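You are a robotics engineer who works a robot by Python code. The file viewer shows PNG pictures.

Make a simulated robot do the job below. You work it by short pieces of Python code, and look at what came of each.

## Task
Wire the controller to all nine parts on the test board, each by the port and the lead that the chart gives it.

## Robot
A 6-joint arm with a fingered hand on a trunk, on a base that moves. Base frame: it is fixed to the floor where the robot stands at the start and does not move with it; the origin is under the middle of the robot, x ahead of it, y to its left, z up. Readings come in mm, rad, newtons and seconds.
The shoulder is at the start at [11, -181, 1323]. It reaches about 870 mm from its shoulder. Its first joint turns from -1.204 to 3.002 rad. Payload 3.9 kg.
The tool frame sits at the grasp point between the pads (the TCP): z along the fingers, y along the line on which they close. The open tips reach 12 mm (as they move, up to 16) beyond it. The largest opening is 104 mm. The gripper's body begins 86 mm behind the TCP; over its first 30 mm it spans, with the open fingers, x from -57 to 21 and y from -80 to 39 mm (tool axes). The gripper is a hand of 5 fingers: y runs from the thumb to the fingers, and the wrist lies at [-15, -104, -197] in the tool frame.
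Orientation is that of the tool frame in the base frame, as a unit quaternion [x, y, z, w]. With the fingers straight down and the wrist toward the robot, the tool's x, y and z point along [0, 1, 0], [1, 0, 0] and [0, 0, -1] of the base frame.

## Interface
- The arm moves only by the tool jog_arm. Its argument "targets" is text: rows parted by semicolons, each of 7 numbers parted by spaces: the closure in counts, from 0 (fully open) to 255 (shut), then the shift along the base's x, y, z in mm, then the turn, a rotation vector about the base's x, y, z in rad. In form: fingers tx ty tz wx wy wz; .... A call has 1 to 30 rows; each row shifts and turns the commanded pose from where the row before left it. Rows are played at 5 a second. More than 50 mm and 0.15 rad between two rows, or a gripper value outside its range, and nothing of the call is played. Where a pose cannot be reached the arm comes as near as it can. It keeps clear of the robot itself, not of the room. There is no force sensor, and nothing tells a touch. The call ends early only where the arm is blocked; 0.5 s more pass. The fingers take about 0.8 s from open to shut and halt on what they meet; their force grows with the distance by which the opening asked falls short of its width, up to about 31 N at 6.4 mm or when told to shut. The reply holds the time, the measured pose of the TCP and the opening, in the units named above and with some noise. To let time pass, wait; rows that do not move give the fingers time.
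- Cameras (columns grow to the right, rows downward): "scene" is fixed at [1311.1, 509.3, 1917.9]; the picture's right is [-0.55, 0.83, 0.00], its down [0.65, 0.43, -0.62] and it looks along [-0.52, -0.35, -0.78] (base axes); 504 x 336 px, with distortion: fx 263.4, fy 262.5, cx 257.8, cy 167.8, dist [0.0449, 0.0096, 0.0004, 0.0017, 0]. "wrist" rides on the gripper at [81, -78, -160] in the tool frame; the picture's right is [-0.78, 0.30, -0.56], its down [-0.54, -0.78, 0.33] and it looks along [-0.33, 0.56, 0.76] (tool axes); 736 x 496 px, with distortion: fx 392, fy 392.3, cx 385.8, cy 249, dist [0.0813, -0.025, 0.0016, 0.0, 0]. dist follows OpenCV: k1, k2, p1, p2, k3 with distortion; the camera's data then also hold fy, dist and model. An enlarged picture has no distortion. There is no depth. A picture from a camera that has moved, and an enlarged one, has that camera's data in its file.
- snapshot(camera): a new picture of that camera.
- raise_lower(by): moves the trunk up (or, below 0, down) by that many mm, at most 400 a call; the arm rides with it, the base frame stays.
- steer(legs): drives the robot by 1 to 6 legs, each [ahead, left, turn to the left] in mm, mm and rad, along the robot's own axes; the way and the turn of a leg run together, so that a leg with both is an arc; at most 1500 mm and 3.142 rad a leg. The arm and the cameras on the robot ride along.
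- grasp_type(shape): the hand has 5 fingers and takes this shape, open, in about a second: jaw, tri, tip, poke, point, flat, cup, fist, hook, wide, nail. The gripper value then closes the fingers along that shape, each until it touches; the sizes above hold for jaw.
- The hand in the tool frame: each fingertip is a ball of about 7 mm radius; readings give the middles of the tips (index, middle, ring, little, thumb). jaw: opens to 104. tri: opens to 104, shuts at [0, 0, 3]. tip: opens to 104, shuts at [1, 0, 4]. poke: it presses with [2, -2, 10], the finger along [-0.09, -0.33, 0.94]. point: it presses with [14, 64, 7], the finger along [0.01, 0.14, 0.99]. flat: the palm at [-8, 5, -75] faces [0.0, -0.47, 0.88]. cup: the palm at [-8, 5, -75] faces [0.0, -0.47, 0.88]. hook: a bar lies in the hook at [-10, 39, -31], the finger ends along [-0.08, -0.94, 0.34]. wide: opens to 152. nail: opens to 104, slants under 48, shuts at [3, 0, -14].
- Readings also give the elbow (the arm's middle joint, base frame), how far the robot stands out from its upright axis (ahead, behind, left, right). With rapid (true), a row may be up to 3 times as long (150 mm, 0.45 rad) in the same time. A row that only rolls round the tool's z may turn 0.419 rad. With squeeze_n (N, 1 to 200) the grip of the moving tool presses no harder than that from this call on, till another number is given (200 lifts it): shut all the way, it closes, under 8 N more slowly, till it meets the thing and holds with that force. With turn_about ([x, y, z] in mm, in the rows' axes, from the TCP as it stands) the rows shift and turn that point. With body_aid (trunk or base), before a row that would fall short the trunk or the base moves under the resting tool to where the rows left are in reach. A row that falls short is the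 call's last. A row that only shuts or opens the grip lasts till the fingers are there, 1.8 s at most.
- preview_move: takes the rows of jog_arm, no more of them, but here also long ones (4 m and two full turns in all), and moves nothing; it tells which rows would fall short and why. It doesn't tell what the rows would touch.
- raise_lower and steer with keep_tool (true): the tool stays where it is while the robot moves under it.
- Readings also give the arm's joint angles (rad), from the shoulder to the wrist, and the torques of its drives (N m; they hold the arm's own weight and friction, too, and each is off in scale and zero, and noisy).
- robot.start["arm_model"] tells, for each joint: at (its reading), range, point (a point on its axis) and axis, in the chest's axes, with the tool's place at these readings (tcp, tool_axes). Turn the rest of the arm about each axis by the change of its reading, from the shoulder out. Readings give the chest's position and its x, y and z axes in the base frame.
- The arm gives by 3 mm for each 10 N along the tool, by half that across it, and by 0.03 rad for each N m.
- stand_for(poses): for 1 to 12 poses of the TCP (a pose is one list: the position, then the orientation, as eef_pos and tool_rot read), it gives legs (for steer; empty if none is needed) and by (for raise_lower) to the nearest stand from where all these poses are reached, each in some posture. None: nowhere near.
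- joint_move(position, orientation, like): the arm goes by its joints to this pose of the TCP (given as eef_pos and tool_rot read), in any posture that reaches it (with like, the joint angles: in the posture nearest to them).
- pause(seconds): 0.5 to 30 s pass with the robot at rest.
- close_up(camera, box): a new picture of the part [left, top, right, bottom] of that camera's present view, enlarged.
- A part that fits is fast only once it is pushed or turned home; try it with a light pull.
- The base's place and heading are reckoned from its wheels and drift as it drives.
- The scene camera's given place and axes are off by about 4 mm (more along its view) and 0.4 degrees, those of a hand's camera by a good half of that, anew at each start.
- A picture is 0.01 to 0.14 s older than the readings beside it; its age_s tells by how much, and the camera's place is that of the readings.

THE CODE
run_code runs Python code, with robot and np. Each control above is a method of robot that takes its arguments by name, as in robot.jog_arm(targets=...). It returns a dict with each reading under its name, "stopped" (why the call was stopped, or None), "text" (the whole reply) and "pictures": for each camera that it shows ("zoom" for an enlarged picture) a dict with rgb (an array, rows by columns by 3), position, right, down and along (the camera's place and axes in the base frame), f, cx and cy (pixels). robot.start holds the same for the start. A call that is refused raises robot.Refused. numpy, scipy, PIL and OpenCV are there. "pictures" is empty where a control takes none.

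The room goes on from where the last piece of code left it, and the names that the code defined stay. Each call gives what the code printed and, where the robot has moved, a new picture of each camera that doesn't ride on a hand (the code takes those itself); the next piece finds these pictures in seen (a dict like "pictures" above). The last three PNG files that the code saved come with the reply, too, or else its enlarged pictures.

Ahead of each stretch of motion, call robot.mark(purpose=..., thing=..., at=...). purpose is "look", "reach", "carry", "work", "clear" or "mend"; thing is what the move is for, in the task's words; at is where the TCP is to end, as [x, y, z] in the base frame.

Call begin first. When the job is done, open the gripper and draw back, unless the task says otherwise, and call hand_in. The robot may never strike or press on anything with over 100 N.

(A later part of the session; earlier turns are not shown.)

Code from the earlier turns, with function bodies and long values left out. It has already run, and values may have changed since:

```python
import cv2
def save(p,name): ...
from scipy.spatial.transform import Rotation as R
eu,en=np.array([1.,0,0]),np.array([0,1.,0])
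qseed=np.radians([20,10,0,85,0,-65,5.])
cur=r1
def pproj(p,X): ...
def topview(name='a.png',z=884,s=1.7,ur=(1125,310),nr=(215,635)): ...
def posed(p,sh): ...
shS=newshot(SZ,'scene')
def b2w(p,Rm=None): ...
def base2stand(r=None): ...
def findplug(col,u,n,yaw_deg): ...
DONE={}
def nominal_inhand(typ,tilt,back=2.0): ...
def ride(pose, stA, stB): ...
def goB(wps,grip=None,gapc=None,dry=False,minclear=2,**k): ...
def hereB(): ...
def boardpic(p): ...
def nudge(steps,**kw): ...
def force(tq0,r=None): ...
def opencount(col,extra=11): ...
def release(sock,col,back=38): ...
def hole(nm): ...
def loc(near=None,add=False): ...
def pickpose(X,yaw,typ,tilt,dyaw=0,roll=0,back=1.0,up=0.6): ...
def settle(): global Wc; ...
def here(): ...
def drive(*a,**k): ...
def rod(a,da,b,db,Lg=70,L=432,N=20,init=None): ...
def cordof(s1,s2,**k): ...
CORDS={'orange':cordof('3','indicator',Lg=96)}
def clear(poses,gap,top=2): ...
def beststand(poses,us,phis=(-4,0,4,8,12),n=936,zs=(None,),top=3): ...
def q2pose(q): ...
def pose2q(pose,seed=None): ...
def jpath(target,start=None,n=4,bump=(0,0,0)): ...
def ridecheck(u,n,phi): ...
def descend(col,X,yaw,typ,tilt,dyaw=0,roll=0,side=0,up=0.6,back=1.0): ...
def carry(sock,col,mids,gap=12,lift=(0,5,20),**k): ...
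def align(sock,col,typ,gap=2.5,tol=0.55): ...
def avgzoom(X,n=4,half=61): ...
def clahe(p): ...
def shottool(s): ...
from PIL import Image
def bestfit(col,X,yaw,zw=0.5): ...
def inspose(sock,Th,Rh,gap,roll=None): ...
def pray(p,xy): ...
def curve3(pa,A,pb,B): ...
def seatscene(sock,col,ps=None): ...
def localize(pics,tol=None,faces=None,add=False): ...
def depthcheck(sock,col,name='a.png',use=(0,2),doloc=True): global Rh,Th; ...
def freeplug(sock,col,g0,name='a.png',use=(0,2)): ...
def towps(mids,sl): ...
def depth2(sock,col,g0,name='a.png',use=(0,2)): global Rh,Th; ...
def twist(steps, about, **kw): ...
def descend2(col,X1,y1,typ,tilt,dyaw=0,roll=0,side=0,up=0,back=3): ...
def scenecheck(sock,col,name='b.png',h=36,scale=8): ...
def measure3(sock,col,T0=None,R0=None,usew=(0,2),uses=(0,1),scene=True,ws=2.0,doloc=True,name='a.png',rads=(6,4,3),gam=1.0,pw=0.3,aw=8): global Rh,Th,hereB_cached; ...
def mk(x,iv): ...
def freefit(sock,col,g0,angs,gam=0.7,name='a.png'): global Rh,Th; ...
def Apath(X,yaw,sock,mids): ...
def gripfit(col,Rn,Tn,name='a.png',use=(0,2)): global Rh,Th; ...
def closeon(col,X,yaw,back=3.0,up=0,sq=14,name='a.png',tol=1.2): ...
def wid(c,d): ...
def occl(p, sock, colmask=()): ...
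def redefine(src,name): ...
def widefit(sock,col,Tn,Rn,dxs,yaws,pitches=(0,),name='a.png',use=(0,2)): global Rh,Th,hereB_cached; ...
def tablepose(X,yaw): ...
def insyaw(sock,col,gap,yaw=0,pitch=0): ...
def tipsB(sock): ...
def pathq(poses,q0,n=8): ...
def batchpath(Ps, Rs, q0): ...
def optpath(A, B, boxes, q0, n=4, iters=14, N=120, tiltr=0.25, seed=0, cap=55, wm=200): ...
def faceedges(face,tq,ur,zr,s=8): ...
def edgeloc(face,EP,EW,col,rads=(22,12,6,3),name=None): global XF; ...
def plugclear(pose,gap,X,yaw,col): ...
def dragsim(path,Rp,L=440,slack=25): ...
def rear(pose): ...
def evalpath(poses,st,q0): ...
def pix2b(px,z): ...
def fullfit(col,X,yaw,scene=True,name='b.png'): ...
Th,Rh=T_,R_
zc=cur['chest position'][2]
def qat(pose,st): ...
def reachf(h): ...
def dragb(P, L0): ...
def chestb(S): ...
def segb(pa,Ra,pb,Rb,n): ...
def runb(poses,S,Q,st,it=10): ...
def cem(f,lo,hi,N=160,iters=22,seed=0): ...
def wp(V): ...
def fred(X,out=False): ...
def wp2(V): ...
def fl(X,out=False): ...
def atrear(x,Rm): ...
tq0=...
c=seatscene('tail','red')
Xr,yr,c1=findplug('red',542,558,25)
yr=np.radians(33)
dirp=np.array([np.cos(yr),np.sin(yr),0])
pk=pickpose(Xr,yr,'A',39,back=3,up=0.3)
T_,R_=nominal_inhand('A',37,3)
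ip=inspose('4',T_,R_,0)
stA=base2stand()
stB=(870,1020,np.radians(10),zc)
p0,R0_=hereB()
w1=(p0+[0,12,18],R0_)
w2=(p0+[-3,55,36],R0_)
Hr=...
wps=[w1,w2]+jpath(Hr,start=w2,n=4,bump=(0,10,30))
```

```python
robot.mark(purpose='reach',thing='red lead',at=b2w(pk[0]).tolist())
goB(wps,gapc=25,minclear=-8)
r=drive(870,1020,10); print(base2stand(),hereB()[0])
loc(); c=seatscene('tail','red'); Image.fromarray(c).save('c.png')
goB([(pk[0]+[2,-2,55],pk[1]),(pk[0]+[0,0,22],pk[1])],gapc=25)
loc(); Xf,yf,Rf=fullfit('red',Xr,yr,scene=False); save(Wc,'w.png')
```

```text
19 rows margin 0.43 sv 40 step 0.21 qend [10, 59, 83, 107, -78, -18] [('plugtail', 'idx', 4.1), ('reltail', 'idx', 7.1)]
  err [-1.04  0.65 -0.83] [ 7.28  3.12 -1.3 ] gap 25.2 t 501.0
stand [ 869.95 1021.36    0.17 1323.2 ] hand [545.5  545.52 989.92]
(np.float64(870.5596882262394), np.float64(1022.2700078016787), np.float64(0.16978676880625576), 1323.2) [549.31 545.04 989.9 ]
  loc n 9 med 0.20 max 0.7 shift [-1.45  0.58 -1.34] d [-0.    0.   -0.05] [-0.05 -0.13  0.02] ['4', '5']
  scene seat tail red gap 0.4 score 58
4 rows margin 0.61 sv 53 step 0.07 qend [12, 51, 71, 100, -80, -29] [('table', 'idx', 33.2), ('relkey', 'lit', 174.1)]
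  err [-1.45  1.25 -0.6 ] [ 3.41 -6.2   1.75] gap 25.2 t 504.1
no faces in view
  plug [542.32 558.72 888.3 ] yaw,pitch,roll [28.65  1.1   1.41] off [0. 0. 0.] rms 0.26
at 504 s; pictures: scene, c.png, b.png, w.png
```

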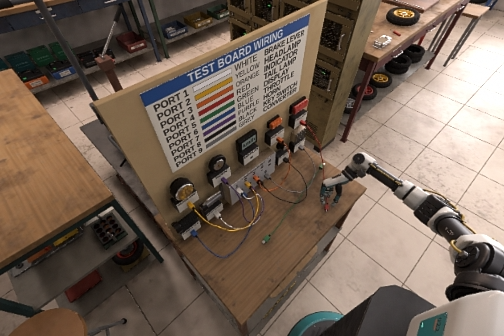

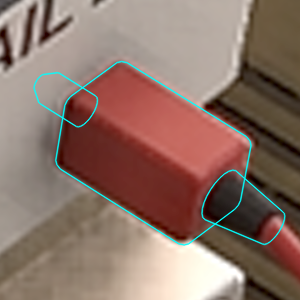

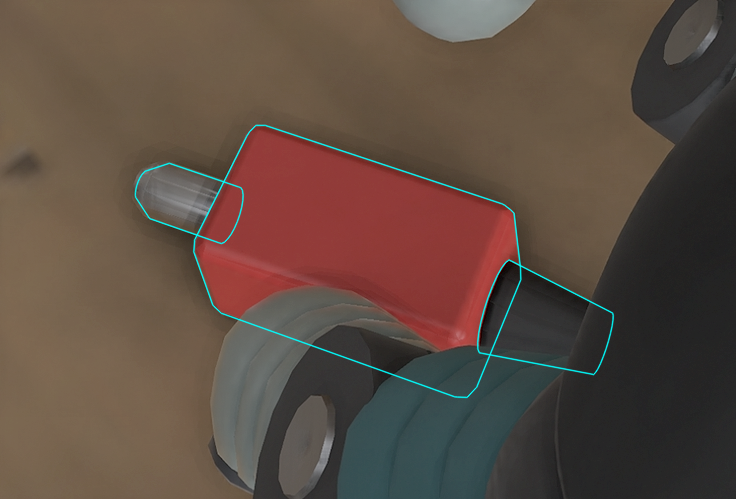

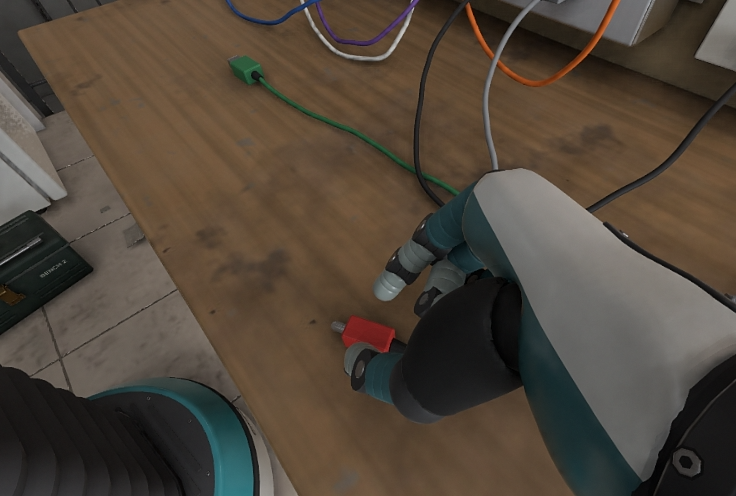

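```python
Xr,yr=descend2('red',Xf,yf,'A',38,side=0.5,up=0.3,back=3)
```

```text
4 rows margin 0.61 sv 54 step 0.09 qend [8, 51, 73, 100, -73, -28] [('table', 'idx', 11.3), ('relkey', 'lit', 176.2)]
  err [ 0.47 -1.49 -0.23] [-8.04  6.06 -4.56] gap 25.2 t 505.3
  plug [542.59 557.55 886.56] yaw 29.2 rms 0.41
  tips in plug frame [ -3.51 -18.77   0.39] [-4.19 20.05  1.96]
at 505 s; pictures: scene, b.png
```

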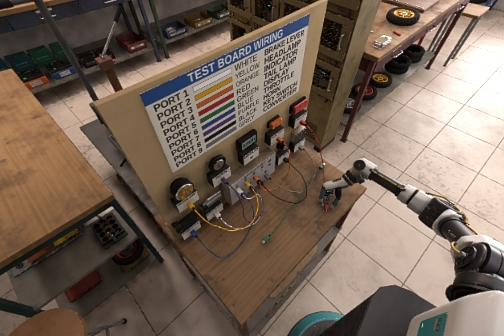

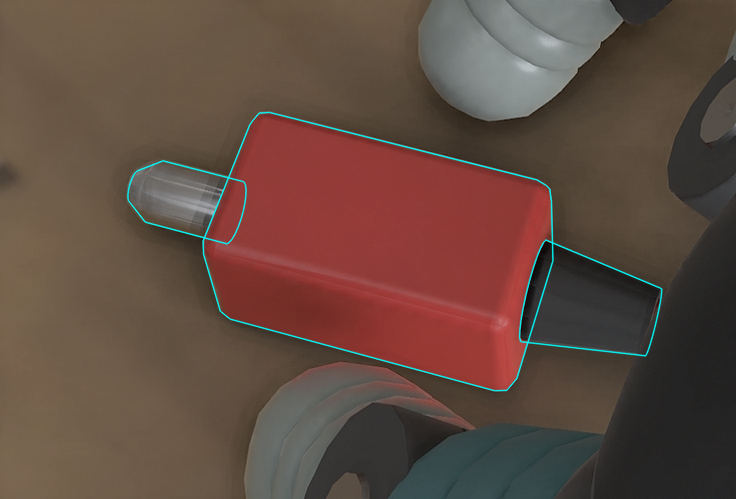

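```python
closeon('red',Xr,yr,back=3,up=0.3,sq=13,name='a.png'); Tr_=Th.copy()
CORDS.pop('red',None)
p0,R0_=hereB(); ip=inspose('4',Th,Rh,9+13); A_=(p0+[3,-2,22],R0_); B_=(ip[0]+[0,22,6],ip[1])
mids=optpath(A_,B_,[((570,660),(490,550),(950,1010),(0.1,0.7)),((665,700),(400,450),(1005,1040),(0.5,1))],pose2q(A_,np.array(cur['joint angles']))[0])
wps=[A_]+mids+[ip]; goB(wps,gapc=11,v=32,w=0.125,dry=True)
```

```text
[1.0, 10.9, 5.5] [1.5, -16.0, 3.3] 7.5
  in hand [ 3.43 -2.28  7.15] dev deg [ 1.01  0.71 -0.74] rms 0.37 score 0.77 tips [ -2.94 -13.18   0.08] [-3.89 13.76  1.54]
  margin 0.19 sv 60 travel 2.9 [[621.31, 490.0, 950.05, 0.1, 0.0, -0.0], [665.27, 400.85, 1005.0, 0.5, 0.0, -0.0]]
22 rows margin 0.19 sv 56 step 0.18 qend [41, -4, 58, -50, -75, 117] [('table', 'idx', 17.8), ('rel3', 'th', 22.6)]
every row is in reach
at 506 s; pictures: scene, a.png
```

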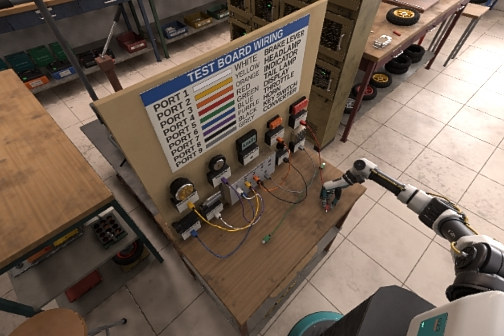

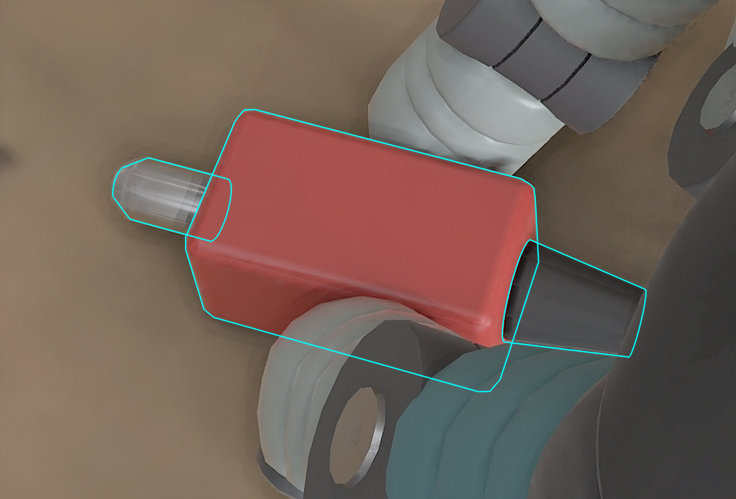

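```python
mids[0]=(mids[0][0]+[0,5,10],mids[0][1]); mids[1]=(mids[1][0]+[10,8,8],mids[1][1]); wps=[A_]+mids+[ip]
goB(wps,gapc=11,v=32,w=0.125,dry=True)
robot.mark(purpose='carry',thing='red lead to port 4',at=b2w(inspose('4',Th,Rh,0)[0]).tolist())
goB(wps,gapc=11,v=32,w=0.125)
e,a=measure3('4','red',scene=False); save(Wc,'w.png'); print(cur['fingertips'][0],cur['fingertips'][4])
```

```text
22 rows margin 0.18 sv 56 step 0.19 qend [41, -4, 58, -50, -75, 117] [('table', 'idx', 17.7), ('rel3', 'th', 22.6)]
every row is in reach
22 rows margin 0.18 sv 56 step 0.19 qend [41, -4, 58, -50, -75, 117] [('table', 'idx', 17.7), ('rel3', 'th', 22.6)]
  err [-2.39  0.14 -0.54] [-2.77 -5.48  2.35] gap 10.1 t 511.2
  loc n 26 med 0.25 max 6.9 shift [3.33 0.   0.8 ] d [ 0.8  -0.45  0.58] [ 0.6   0.53 -0.31] ['5', '4']
  in hand [ 3.39 -1.86  6.79] axis [ 0.83 -0.01  0.56] score 0.80 [(0.4, 136)] tips [ -3.04 -10.68   1.29] [-4.17 12.82  0.57]
  tip-hole (u,n,z) [ 0.72 13.17  2.32] angles about (u,n,z) deg [-4.31 -1.8   0.71]
[1.4, 8.9, 4.5] [0.5, -14.6, 3.4]
at 511 s; pictures: scene, a.png, w.png
```

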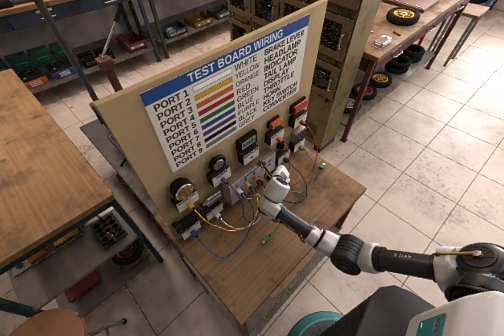

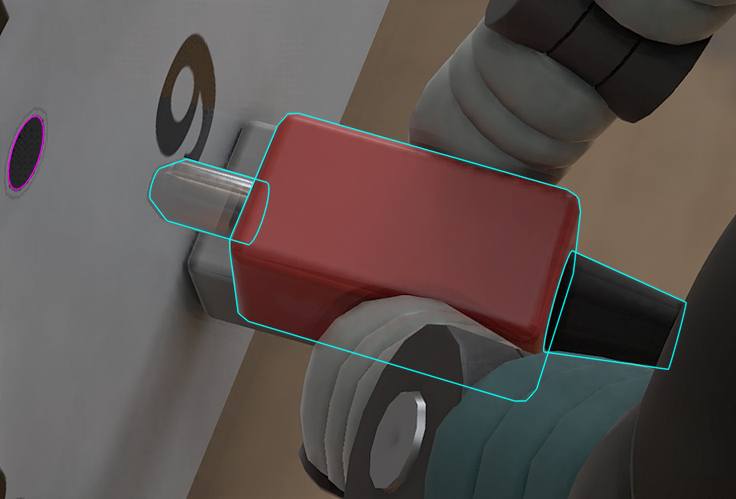

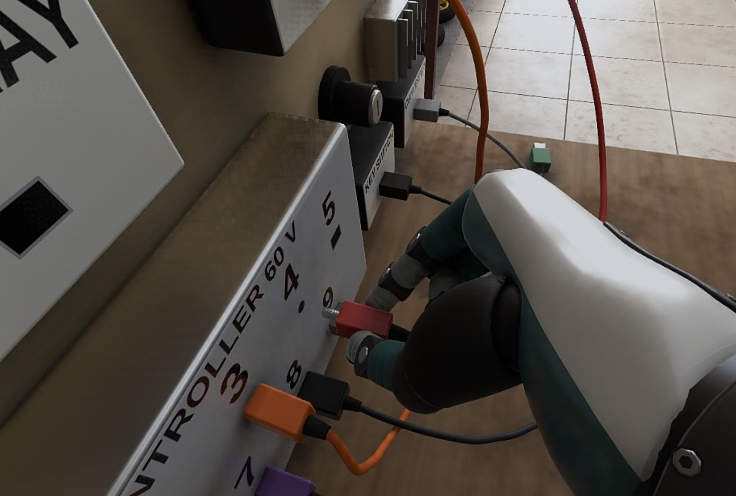

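```python
robot.mark(purpose='work',thing='red lead into port 4',at=b2w(inspose('4',Th,Rh,0)[0]).tolist())
print(clear([insyaw('4','red',-9,-1.5)],11,top=4))
goB([insyaw('4','red',2.5,-1.5)],gapc=11,v=7,w=0.04)
e,a=measure3('4','red',scene=False); print(cur['fingertips'][0],cur['fingertips'][4])
```

```text
[('ctrl', 'idx', 9.2), ('plug3', 'th', 12.3), ('rel3', 'th', 16.3), ('display^', 'cam', 26.9)]
5 rows margin 0.23 sv 75 step 0.05 qend [47, -3, 49, -50, -77, 118] [('plug3', 'th', 16.3), ('rel3', 'th', 16.6)]
  err [ 2.55  0.03 -0.26] [ 1.13  1.45 -0.18] gap 10.1 t 513.1
  loc n 22 med 0.31 max 6.6 shift [-1.49  0.4   0.23] d [-0.44 -0.07  0.79] [-1.23 -0.76 -0.11] ['5', '4']
  in hand [ 3.42 -1.87  6.82] axis [ 0.83 -0.01  0.56] score 0.81 [(0.39, 138)] tips [ -3.06 -10.69   1.33] [-4.21 12.81  0.59]
  tip-hole (u,n,z) [1.26 2.57 0.03] angles about (u,n,z) deg [-0.34 -0.03 -1.53]
[1.4, 8.9, 4.5] [0.5, -14.6, 3.4]
at 513 s; pictures: scene, a.png
```

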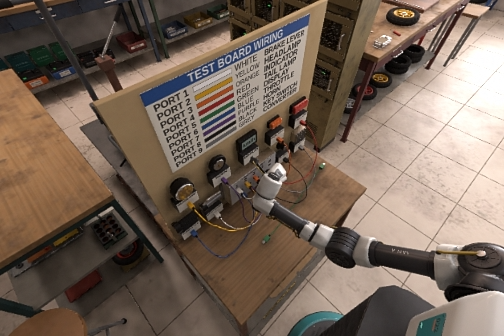

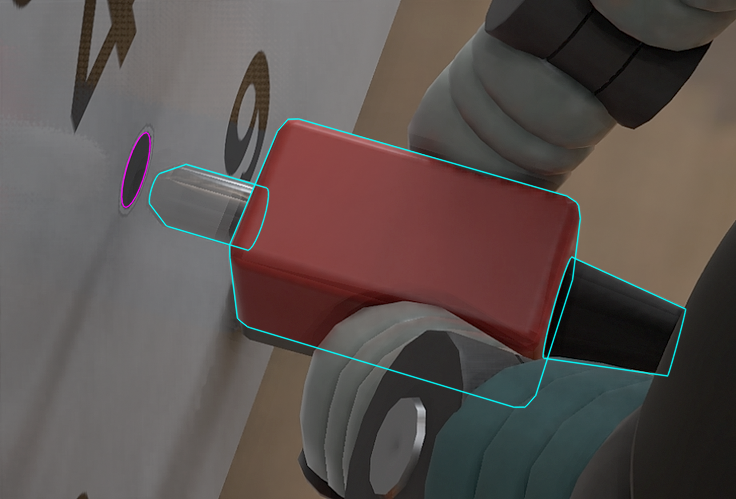

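```python
tq0=np.array(cur['joint torques'])
nudge([(-1.1,-0.8,0.1),(0,-1.6,0)])
e,a=measure3('4','red',scene=False); tipsB('4')
```

```text
loc n 22 med 0.25 max 1.0 shift [ 0.77  0.87 -1.23] d [ 0.23  0.58 -0.44] [ 0.58 -0.22 -0.01] ['display', '5']
  in hand [ 3.37 -1.82  6.86] axis [0.82 0.   0.57] score 0.81 [(0.38, 136)] tips [ -2.93 -10.67   1.36] [-4.35 12.82  0.57]
  tip-hole (u,n,z) [-0.25  0.61 -0.58] angles about (u,n,z) deg [ 0.42 -0.16 -2.24]
  tips rel. hole [array([-9.9, 25.9,  0.9]), array([13.6, 26.4,  0.2])] TCP [-0.8 29.3  3.4] F [-0.66 -1.24 -0.04]
at 514 s; pictures: scene, a.png
```

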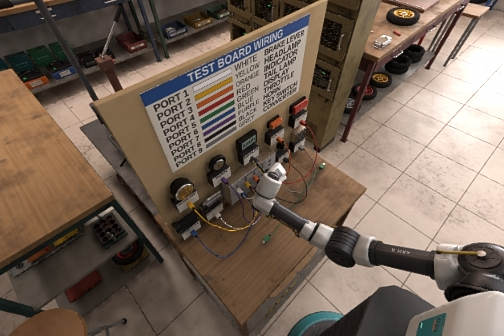

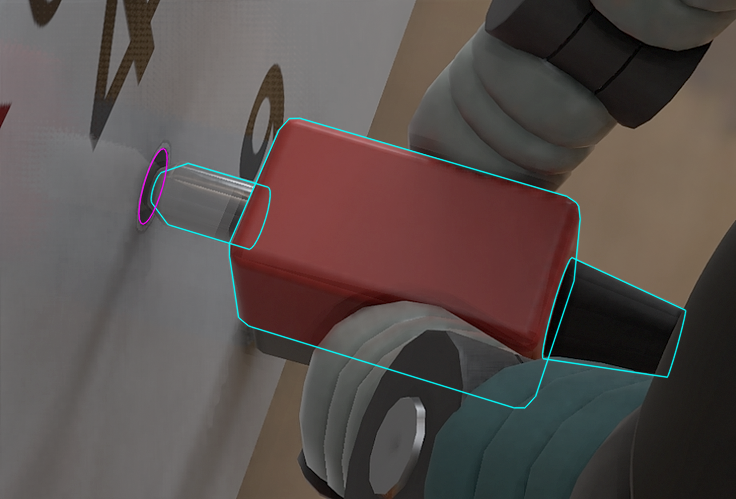

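```python
nudge([(0.2,-1.8,0.45),(0.1,-1.9,0),(0.2,-1.9,-0.1),(0.2,-1.9,-0.1)])
g=depth2('4','red',5); tipsB('4'); print(cur['fingertips'][0],cur['fingertips'][4])
```

```text
loc n 18 med 0.28 max 1.0 shift [0.48 0.26 1.  ] d [0.55 0.65 0.56] [ 0.45 -1.82 -0.27] ['display', '5']
  gap 5.63 off [-0.12 -0.01] lean deg [ 2.16 -0.02  0.76] rms 0.24 score 0.82 tips [ -1.65 -11.41   1.04] [-3.33 11.91  0.53] F [ 0.93 -6.52 -0.04]
  tips rel. hole [array([-11.8,  20.1,   1.8]), array([11.5, 22.1,  1.4])] TCP [-0.8 23.4  4.4] F [ 0.93 -6.52 -0.04]
[1.4, 10.7, 4.7] [-0.6, -12.5, 2.5]
at 515 s; pictures: scene, a.png
```

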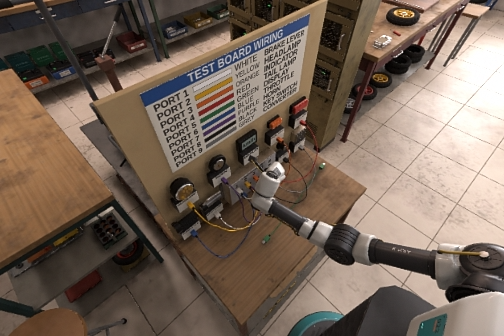

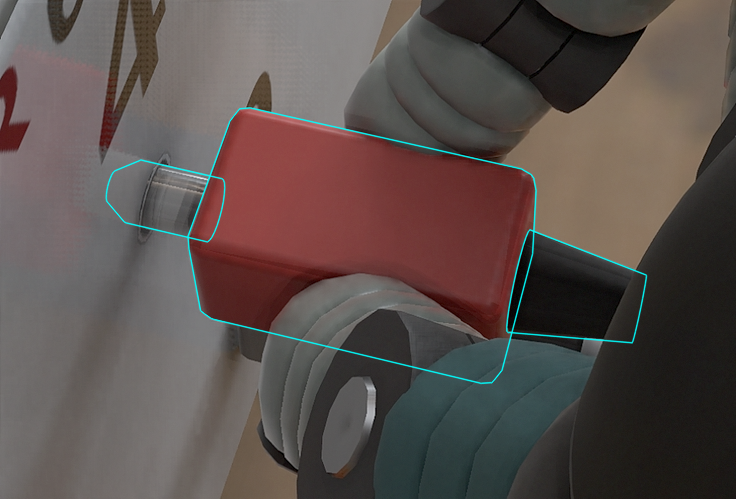

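```python
nudge([(0.6,-2,-0.7),(0.55,-2,-0.3),(0.5,-2,-0.2)])
g=depth2('4','red',3); tipsB('4'); print(cur['fingertips'][0],cur['fingertips'][4])
```

```text
loc n 18 med 0.22 max 1.4 shift [-0.78 -2.07 -0.82] d [-0.18 -1.17 -0.25] [ 0.43 -0.61 -0.24] ['display']
  gap 4.01 off [-0.03 -0.07] lean deg [-0.25  0.06  0.09] rms 0.30 score 0.79 tips [ -0.16 -11.03   0.9 ] [-3.14 12.34  0.83] F [  2.14 -12.95  -1.3 ]
  tips rel. hole [array([-11.1,  17.2,   0.8]), array([12.3, 20.2,  0.7])] TCP [-0.1 20.5  3.3] F [  2.14 -12.95  -1.3 ]
[1.4, 10.7, 4.7] [-1.3, -12.5, 1.6]
at 517 s; pictures: scene, a.png
```

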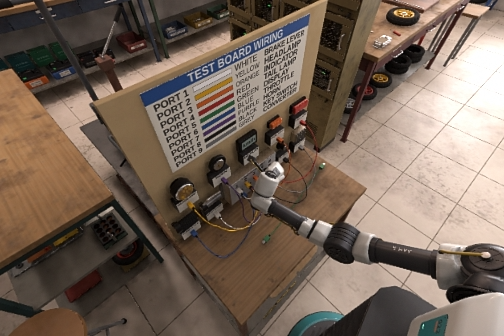

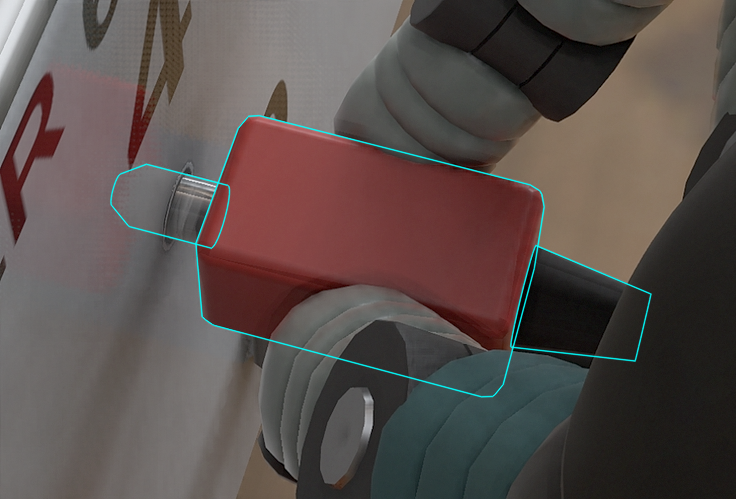

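```python
nudge([(0.3,-1.7,-0.08)]*3,squeeze_n=14)
g=depth2('4','red',1); tipsB('4'); print(cur['fingertips'][0],cur['fingertips'][4])
```

```text
loc n 15 med 0.28 max 16.4 shift [ 0.29  2.14 -0.  ] d [ 0.07  0.83 -0.24] [-0.63  1.3   0.42] ['display']
  gap 0.30 off [ 0.11 -0.09] lean deg [-1.09 -0.04 -2.85] rms 0.45 score 0.54 tips [ 7.77 -9.75  3.17] [ 3.23 13.54  3.24] F [ 3.74 -4.79  0.34]
  tips rel. hole [array([-9.4,  6.1,  3. ]), array([14.1,  9.4,  3. ])] TCP [ 0.9 12.6  4.1] F [ 3.74 -4.79  0.34]
[4.8, 9.9, 5.2] [1.9, -13.4, 1.8]
at 518 s; pictures: scene, a.png
```

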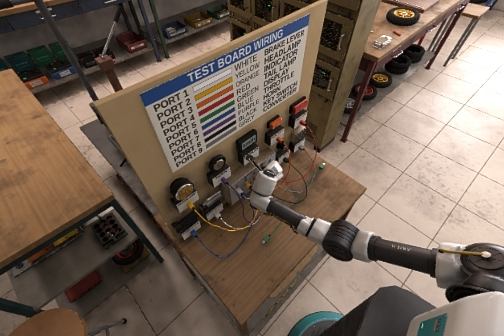

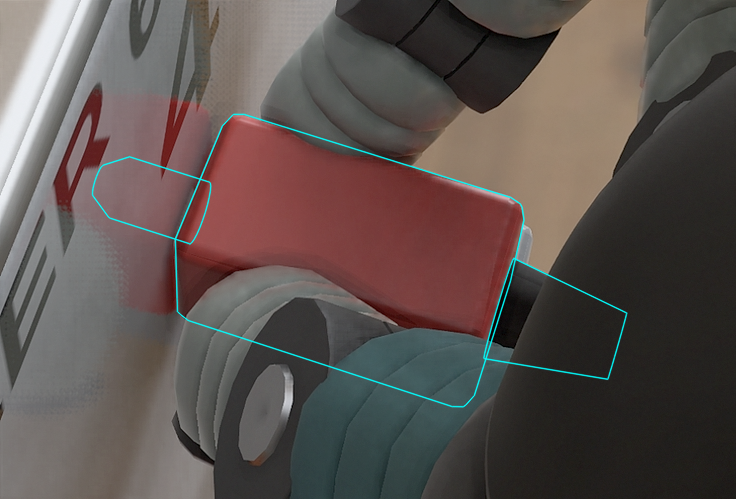

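```python
nudge([(-1.8,2.5,0)]); print(force(tq0)[0])
p0,R0_=release('4','red')
g=depth2('4','red',0,name='a.png')
p=avgzoom(hole('4')+en*4,3,half=40); Image.fromarray((255*(p['rgb']/255.)**0.7).astype(np.uint8)).save('b.png')
```

```text
[ 1.98 -3.79 -2.1 ]
  loc n 17 med 0.33 max 1.2 shift [ 0.16 -1.86  0.43] d [ 0.21 -0.9   0.18] [-0.28  0.62  1.  ] ['display']
  gap 0.15 off [-0.04 -0.04] lean deg [-1.01  2.21  1.13] rms 0.34 score 0.69 tips [  1.48 -18.58  -0.17] [ 2.84 22.12  0.42] F [-0.34 -1.03 -0.1 ]
at 520 s; pictures: scene, a.png, b.png
```

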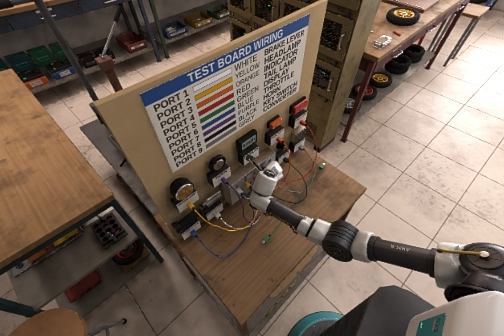

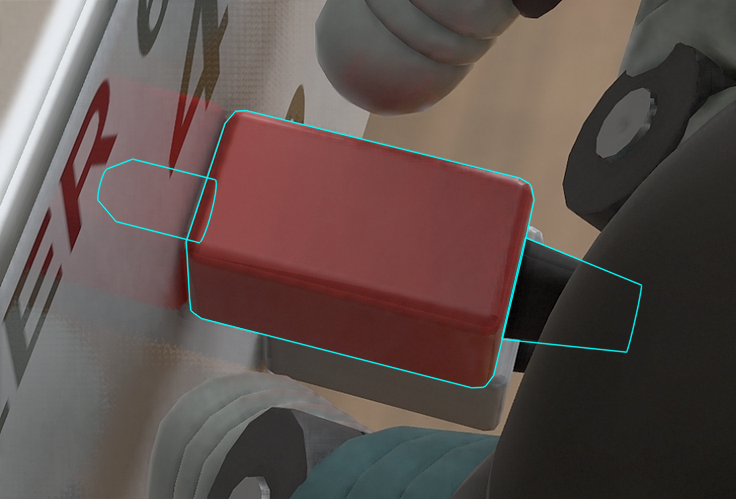

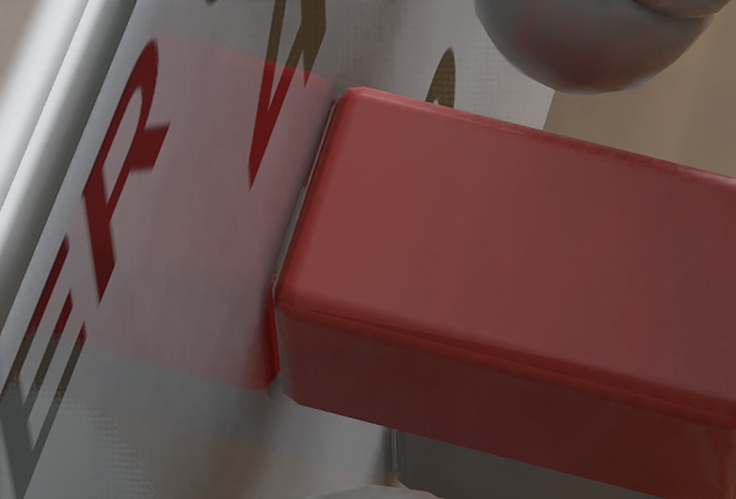

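```python
CORDS['red']=cordof('tail','4')
pz=posed(robot.close_up(camera='scene',box=[250,105,355,215])['pictures']['zoom'],shS)
im=(255*(pz['rgb']/255.)**0.8).astype(np.uint8).copy(); s=2.5; im=cv2.resize(im,None,fx=s,fy=s,interpolation=cv2.INTER_CUBIC)
for k in ('red','grey','black','orange'):
    for q in pproj(pz,CORDS[k]): cv2.circle(im,(int(q[0]*s),int(q[1]*s)),2,(0,255,255),-1)
Image.fromarray(im).save('a.png'); save(Wc,'w.png')
print(CORDS['red'][::2].round().astype(int).tolist()); print(CORDS['grey'].round().astype(int).tolist())
Xg,yg,c1=findplug('green',367,400,188)
```

```text
[[416, 298, 1125], [422, 332, 1101], [434, 347, 1062], [451, 356, 1022], [474, 362, 985], [506, 368, 956], [546, 371, 941], [589, 371, 945], [627, 364, 964], [655, 346, 991], [668, 310, 1008]]
[[644, 310, 952], [642, 331, 948], [639, 350, 938], [633, 367, 926], [623, 382, 914], [611, 395, 902], [596, 407, 893], [577, 417, 887], [557, 424, 883], [536, 428, 882], [515, 428, 882], [493, 426, 882], [472, 420, 883], [453, 412, 885], [435, 400, 890], [420, 387, 897], [408, 372, 907], [399, 356, 918], [392, 339, 929], [389, 319, 938], [388, 298, 942]]
green [370.1 401.5] yaw 188.1 rms 0.37
at 520 s; pictures: a.png, w.png
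```

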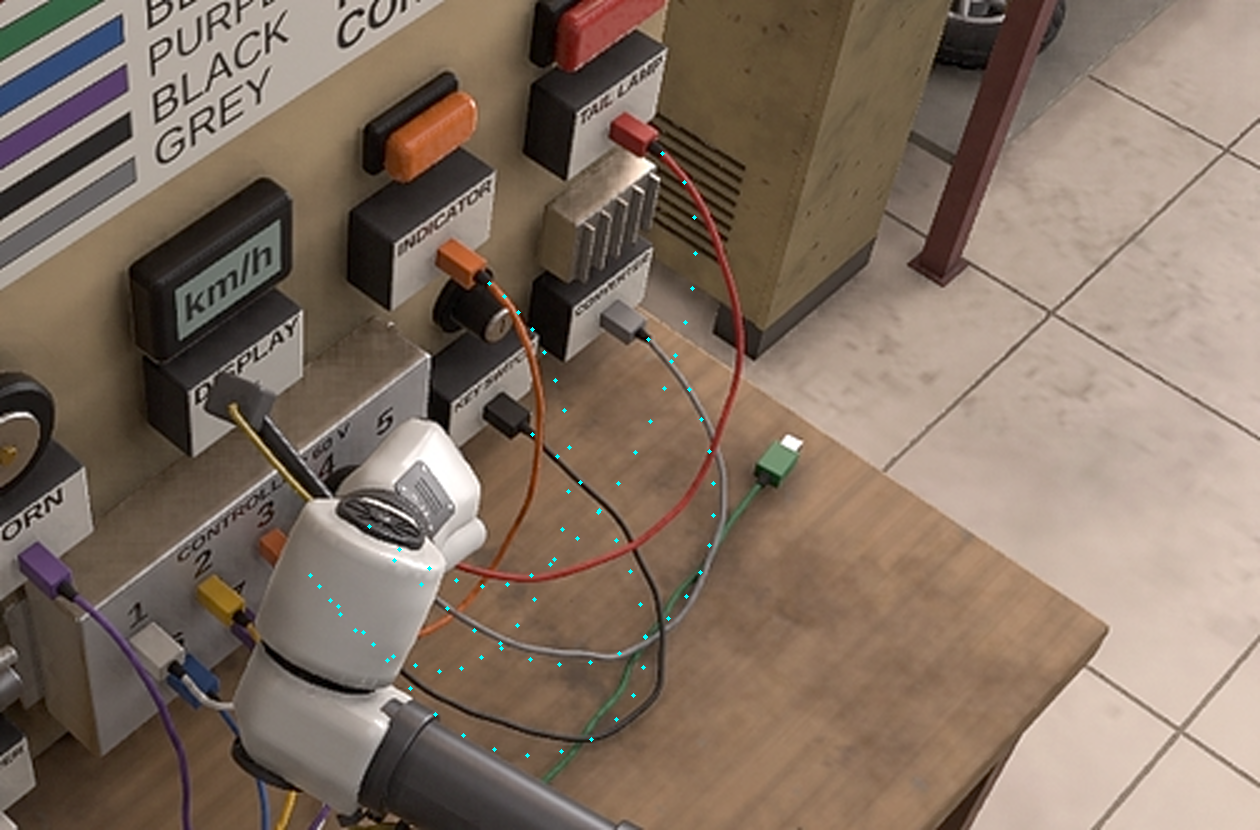

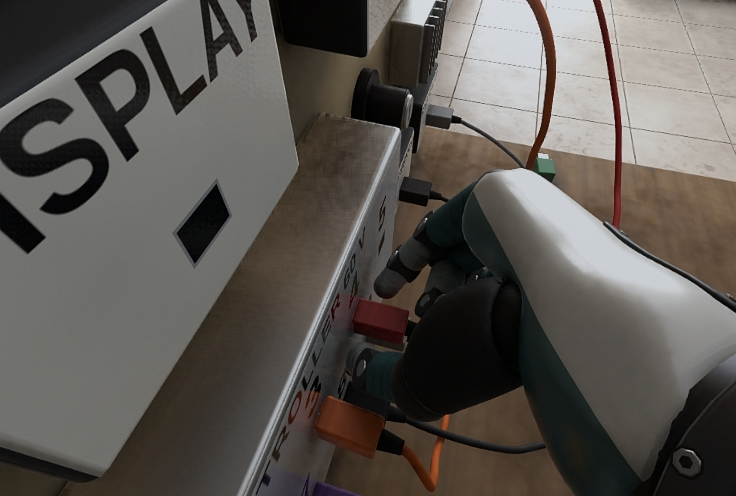

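```python
def rayof(p,xy):
    d=np.array(p['along'])+np.array(p['right'])*(xy[0]-p['cx'])/p['f']+np.array(p['down'])*(xy[1]-p['cy'])/p['f']; return np.array(p['position']),d/np.linalg.norm(d)
def tri(pa,A,pb,B,zr=(883,1130)):
    B=np.array(B,float); Bd=np.vstack([np.linspace(a,b,30) for a,b in zip(B[:-1],B[1:])]); out=[]
    for xy in A:
        o,d=rayof(pa,xy); zs=np.arange(zr[0],zr[1],0.5); X=o+d*((zs-o[2])/d[2])[:,None]; q=pproj(pb,X); ds=np.linalg.norm(q[:,None]-Bd[None],axis=2).min(1); i=ds.argmin(); out.append((*X[i].round().astype(int).tolist(),round(float(ds[i]),1)))
    return out
pw=boardpic(robot.close_up(camera='wrist',box=[400,0,736,240])['pictures']['zoom']); Image.fromarray(pw['rgb']).save('b.png'); print(pw['rgb'].shape)
```

```text
(499, 736, 3)
at 520 s; pictures: b.png
```

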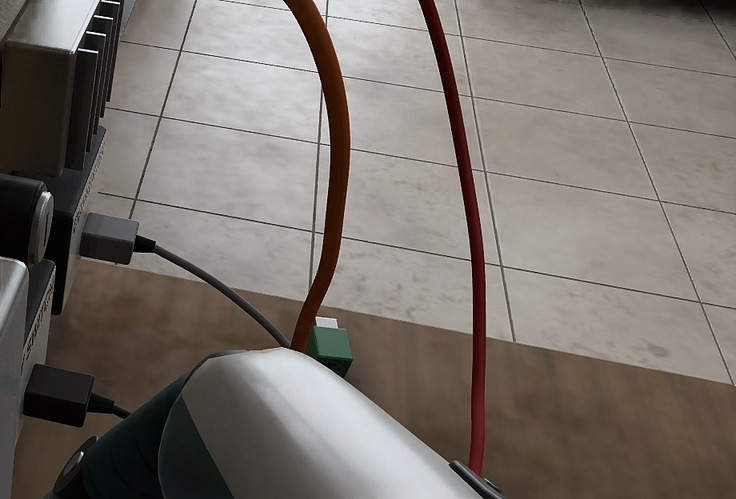

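```python
A=np.array([(700,196),(722,250),(738,310),(741,360),(730,415),(708,470),(680,513),(630,550),(570,574),(510,577)])/2.5
print('red',tri(pz,A,pw,[(425,0),(445,65),(462,150),(477,250),(479,330),(476,470)]))
A=np.array([(515,308),(533,360),(541,410),(537,460),(525,510),(505,555)])/2.5
print('orange',tri(pz,A,pw,[(298,0),(322,45),(338,120),(336,200),(327,270),(310,310),(298,348)]))
A=np.array([(665,356),(690,392),(710,432),(721,470),(724,510)])/2.5
print('grey',tri(pz,A,pw,[(155,248),(190,267),(230,295),(262,320),(288,347)],zr=(883,950)))
```

```text
red [(402, 321, 1098, 171.4), (417, 352, 1086, 63.9), (430, 378, 1064, 0.6), (441, 394, 1042, 0.2), (463, 407, 1020, 1.2), (490, 416, 1000, 1.5), (517, 420, 986, 0.2), (559, 416, 986, 37.7), (602, 406, 994, 129.3), (638, 391, 1011, 202.4)]
orange [(566, 317, 1120, 13.8), (568, 336, 1094, 0.8), (566, 345, 1057, 0.4), (574, 353, 1026, 58.2), (590, 360, 1000, 165.5), (603, 360, 968, 263.9)]
grey [(387, 312, 937, 0.4), (392, 339, 927, 0.4), (402, 365, 916, 0.4), (406, 383, 896, 31.3), (422, 400, 883, 83.0)]
at 520 s; pictures: none, as the robot has not moved
```

```python
CORDS['red']=np.array([(416,298,1125),(417,325,1115),(421,352,1092),(430,378,1064),(441,394,1042),(463,407,1020),(490,416,1000),(517,420,986),(559,416,980),(602,400,982),(640,370,992),(662,338,1003),(668,310,1008)],float)
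CORDS['grey']=np.array([(644,310,952),(641,335,945),(632,365,926),(612,395,903),(580,418,888),(540,430,884),(500,431,884),(460,421,887),(428,403,895),(410,385,905),(402,365,916),(392,339,927),(387,312,937),(388,298,942)],float)
CORDS['orange']=np.array([(716,310,1008),(716,326,1001),(713,344,987),(700,360,965),(678,372,944),(652,375,938),(625,368,948),(603,361,968),(588,358,997),(574,353,1026),(566,345,1057),(568,336,1094),(566,317,1120),(566,298,1125)],float)
tilt=47; pk=pickpose(Xg,yg,'B',tilt,back=3,up=0.3); T_,R_=nominal_inhand('B',tilt,3); ip=inspose('display',T_,R_,13+12)
print(clear([pk],30),clear([(pk[0]+[0,0,19],pk[1])],30),clear([inspose('display',T_,R_,0)],16,top=3))
dvR=(R.from_matrix(ip[1])*R.from_matrix(pk[1]).inv()).as_rotvec(); ipe=inspose('display',T_,R_,-5)
def fgreen(X,out=False):
    N=len(X); SA,SB=X[:,:3],X[:,:3]+X[:,3:6]; W=[wp(X[:,6+6*i:12+6*i]) for i in range(3)]; t=lambda P:(np.tile(P[0],(N,1)),np.tile(P[1],(N,1,1)))
    st=dict(M=np.full(N,9.),SV=np.full(N,999.),TR=np.zeros(N)); Q=runb([t(pk)],SA,np.tile(qseed,(N,1)),st,30)
    a=segb(*t(pk),*W[0],3)+segb(*W[0],*W[1],4); Q=runb(a,SA,Q,st)
    (cA,CA),(cB,CB)=chestb(SA),chestb(SB); D=CB@CA.transpose(0,2,1); W3=(np.einsum('nij,nj->ni',D,W[1][0]-cA)+cB,D@W[1][1])
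    b=segb(*W3,*W[2],4)+segb(*W[2],*t(ip),4)+[t(ipe)]; Q=runb(b,SB,Q,st)
    P=np.stack([p for p,Rm in a+[W3]+b],1); Ln=np.linalg.norm(np.diff(P,axis=1),axis=2).sum(1)
    sc=np.minimum(np.minimum(st['M']*220,st['SV']),50)-2*st['TR']-0.02*Ln-8*np.abs(X[:,6:].reshape(N,3,6)[...,4:]).sum((1,2))-0.01*np.abs(SA[:,0]-870)-0.02*np.abs(SA[:,1]-1020)-0.5*np.maximum(490-W3[0][:,1],0)
    return (st,Ln,[(w[0][0],w[1][0]) for w in W],(W3[0][0],W3[1][0])) if out else sc
for dr in (0,1):
    lo=[780,945,-0.1, 0,-60*dr,-0.15*dr, 350,545,900,-0.3,0,0, 420,500,980,-0.4,-.3,-.3, 660,420,1110,0,-.3,-.3]
    hi=[1100,1080,0.3, 300*dr,30*dr,0.15*dr, 362,570,905,0.3,0,0, 600,590,1120,0.8,.3,.3, 740,490,1160,1,.3,.3]
    for seed in range(2):
        sc,x=cem(fgreen,lo,hi,seed=seed,iters=22,N=140); o=fgreen(x[None],True); globals()['xg%d%d'%(dr,seed)]=x
        print(dr,round(sc,1),x[:6].round(2),x[6:].reshape(3,6).round(2).tolist(),o[3][0].round(),o[:2])
```

```text
[('table', 'idx', 8.9), ('relconverter', 'idx', 70.8), ('grey', -7, 'idx', [406, 375, 910])] [('table', 'idx', 27.9), ('relconverter', 'idx', 67.1), ('grey', 3, 'idx', [402, 365, 916])] [('display', 'idx', 9.0), ('display^', 'lit', 14.0), ('board', 'idx', 51.2)]
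0 31.9 [ 869.45 1019.66    0.21    0.      0.      0.  ] [[362.0, 545.0, 904.67, -0.22, 0.0, 0.0], [481.06, 500.22, 993.74, 0.06, -0.0, -0.0], [660.11, 420.47, 1111.87, 0.66, -0.0, -0.0]] [481. 500. 994.] ({'M': array([0.39]), 'SV': array([63.52]), 'TR': array([2.63])}, array([640.77]))
0 31.9 [ 870.82 1019.34    0.18    0.      0.      0.  ] [[362.0, 545.03, 903.46, -0.23, 0.0, 0.0], [482.88, 500.0, 980.0, 0.11, -0.0, -0.0], [660.18, 420.26, 1110.16, 0.67, 0.0, -0.0]] [483. 500. 980.] ({'M': array([0.41]), 'SV': array([63.23]), 'TR': array([2.63])}, array([640.56]))
1 31.8 [ 870.93 1019.84    0.11   35.35  -19.03   -0.01] [[359.16, 545.32, 904.15, -0.16, 0.0, 0.0], [468.54, 506.88, 999.05, 0.16, 0.0, 0.0], [660.0, 420.12, 1110.69, 0.66, -0.0, -0.0]] [500. 491. 999.] ({'M': array([0.4]), 'SV': array([58.22]), 'TR': array([2.59])}, array([649.51]))
1 31.8 [ 870.28 1018.31    0.11   36.37  -23.02   -0.02] [[361.7, 545.21, 904.42, -0.16, 0.0, 0.0], [485.68, 512.38, 992.39, 0.21, -0.0, -0.0], [660.25, 421.15, 1110.92, 0.65, 0.0, -0.0]] [510. 498. 992.] ({'M': array([0.39]), 'SV': array([58.12]), 'TR': array([2.61])}, array([647.48]))
at 520 s; pictures: none, as the robot has not moved
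```

```python
p0,R0_=hereB(); w1=(p0+[0,14,20],R0_); w2=(p0+[3,58,48],R0_); Ph=(pk[0]+[-12,70,26],pk[1]); Hh=(pk[0]+[-2,0,19],pk[1])
for seed in (0,1):
    mids=optpath(w2,Ph,[((620,690),(440,500),(1050,1090),(0.05,0.6)),((430,520),(500,560),(950,1040),(0.4,1))],pose2q(w2,np.array(cur['joint angles']))[0],iters=14,seed=seed)
    wps=[w1,w2]+mids+[Hh]; goB(wps,opencount('green'),dry=True,gapc=30,gspan=(0.4,0.8))
Image.new('RGB',(4,4)).save('z.png')
```

```text
margin 0.21 sv 80 travel 1.9 [[620.01, 440.16, 1073.45, 0.24, 0.07, -0.25], [477.05, 500.13, 978.94, 0.7, 0.0, -0.0]]
24 rows margin 0.19 sv 61 step 0.22 qend [21, 29, 63, -16, -43, -7] [('ctrl', 'th', 5.7), ('plug4', 'idx', 6.1), ('grey', 4, 'idx', [402, 365, 916])]
every row is in reach
  margin 0.21 sv 80 travel 1.9 [[620.0, 440.18, 1076.15, 0.26, 0.07, -0.25], [465.74, 500.0, 974.35, 0.76, -0.0, -0.0]]
24 rows margin 0.19 sv 61 step 0.21 qend [21, 29, 63, -16, -43, -7] [('ctrl', 'th', 5.7), ('plug4', 'idx', 6.1), ('grey', 4, 'idx', [402, 365, 916])]
every row is in reach
at 520 s; pictures: scene
```

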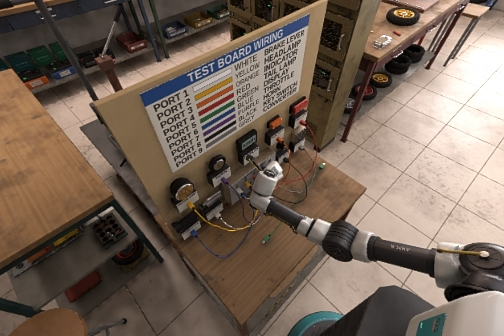

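```python
mids[0]=(mids[0][0]+[0,14,4],mids[0][1]); mids[1]=(mids[1][0]+[0,18,4],mids[1][1])
robot.mark(purpose='reach',thing='green lead',at=b2w(pk[0]).tolist())
goB([w1,w2]+mids,opencount('green'),gapc=30,gspan=(0.4,0.8),minclear=-8)
loc(); cs=[seatscene(s,DONE[s]) for s in ('4','tail','3','9')]; Image.fromarray(np.hstack(cs)).save('c.png')
pz=posed(robot.close_up(camera='scene',box=[250,105,355,215])['pictures']['zoom'],shS)
im=(255*(pz['rgb']/255.)**0.8).astype(np.uint8).copy(); s=2.5; im=cv2.resize(im,None,fx=s,fy=s,interpolation=cv2.INTER_CUBIC)
for k in ('red','grey','orange'):
    for q in pproj(pz,CORDS[k]): cv2.circle(im,(int(q[0]*s),int(q[1]*s)),2,(0,255,255),-1)
Image.fromarray(im).save('a.png'); save(Wc,'w.png')
```

```text
22 rows margin 0.19 sv 61 step 0.22 qend [3, 36, 82, -11, -49, 1] [('ctrl', 'th', 5.7), ('plug4', 'idx', 6.1)]
  err [ 0.21 -0.51  1.47] [0.19 2.82 3.4 ] gap 29.8 t 525.1
  loc n 8 med 0.98 max 6.1 shift [-2.37  0.87  1.77] d [-0.35  0.13 -0.45] [ 1.15 -0.63 -0.95] []
  scene seat 4 red gap 0.3 score 50
  scene seat tail red gap 0.3 score 57
  scene seat 3 orange gap 0.4 score 26
  scene seat 9 grey gap 0.1 score 28
at 525 s; pictures: scene, c.png, a.png, w.png
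```

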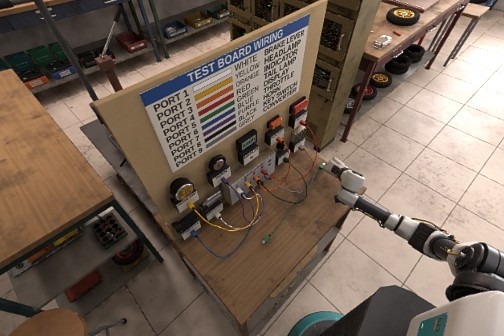

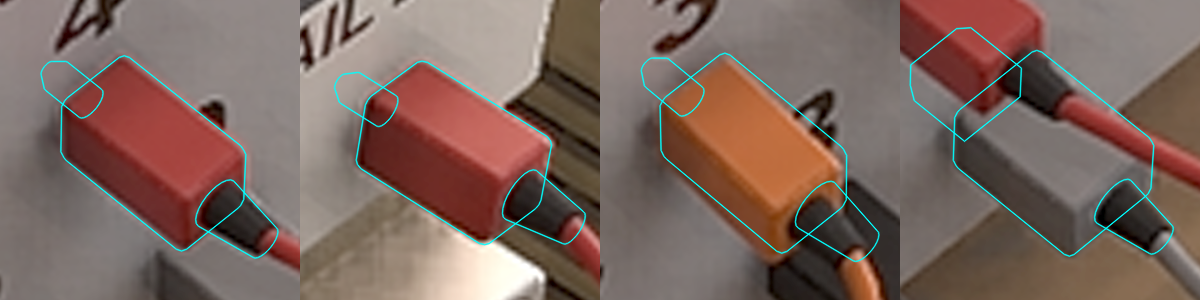

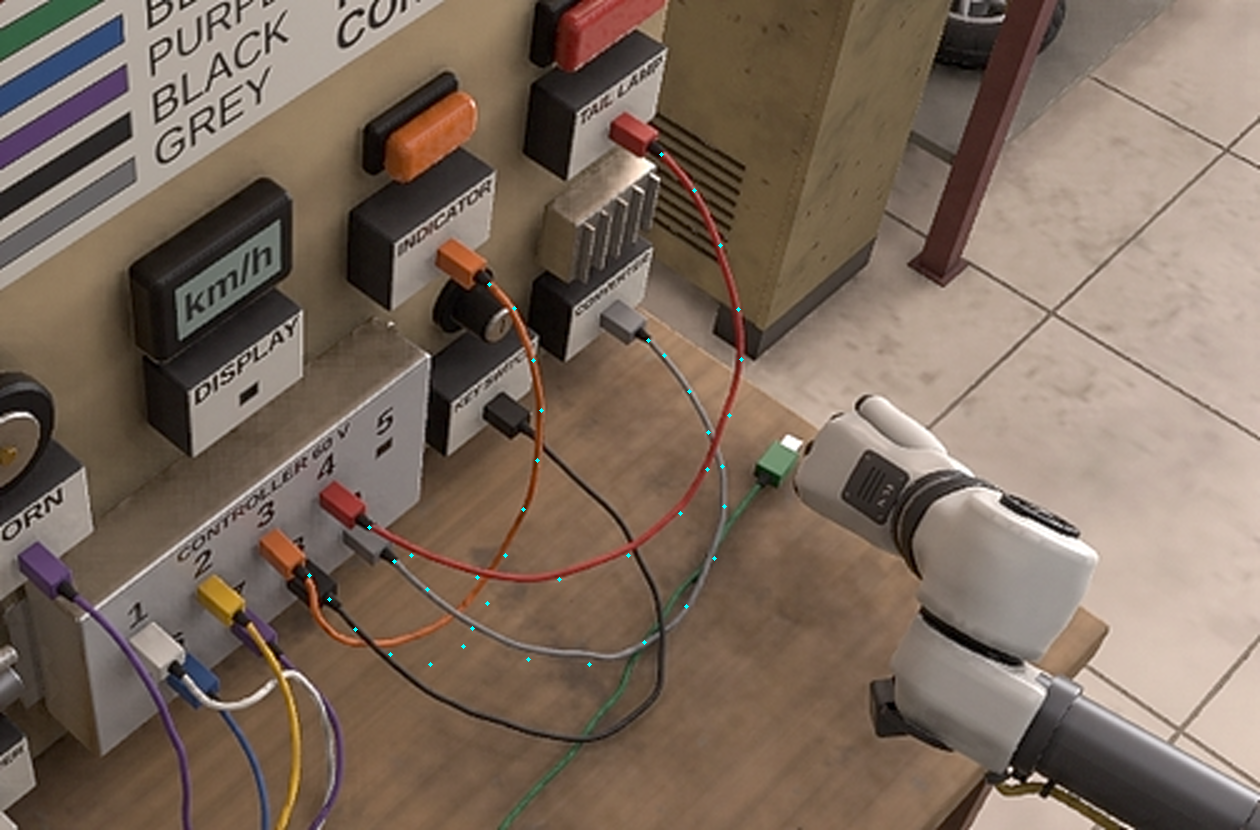

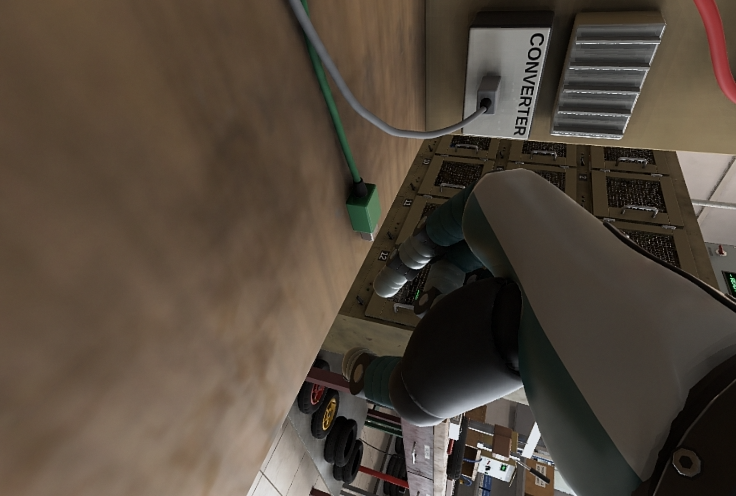

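```python
Xf,yf,Rf=fullfit('green',Xg,yg,name='a.png')
pk=pickpose(Xf,yf,'B',47,back=3,up=0.3)
goB([(pk[0]+[-6,22,22],pk[1]),(pk[0]+[-3,0,17],pk[1])],gapc=30,v=26)
Xg,yg=bestfit('green',Xf,yf,zw=2); save(Wc,'w.png')
```

```text
plug [369.4  400.85 887.71] yaw,pitch,roll [188.02   0.04   0.  ] off [-0.01  0.25 -0.11] rms 0.35
5 rows margin 0.70 sv 66 step 0.11 qend [21, 28, 61, -17, -42, -6] [('table', 'idx', 25.2), ('relconverter', 'idx', 66.0), ('grey', 2, 'idx', [402, 365, 916])]
  err [-0.69  0.52 -1.14] [2.83 0.54 3.93] gap 29.8 t 527.3
  plug [369.99 401.58 886.78] yaw 188.1 rms 0.33
  tips in plug frame [ 1.96 21.71 16.63] [  2.32 -21.79  18.68]
at 527 s; pictures: scene, a.png, b.png, w.png
```

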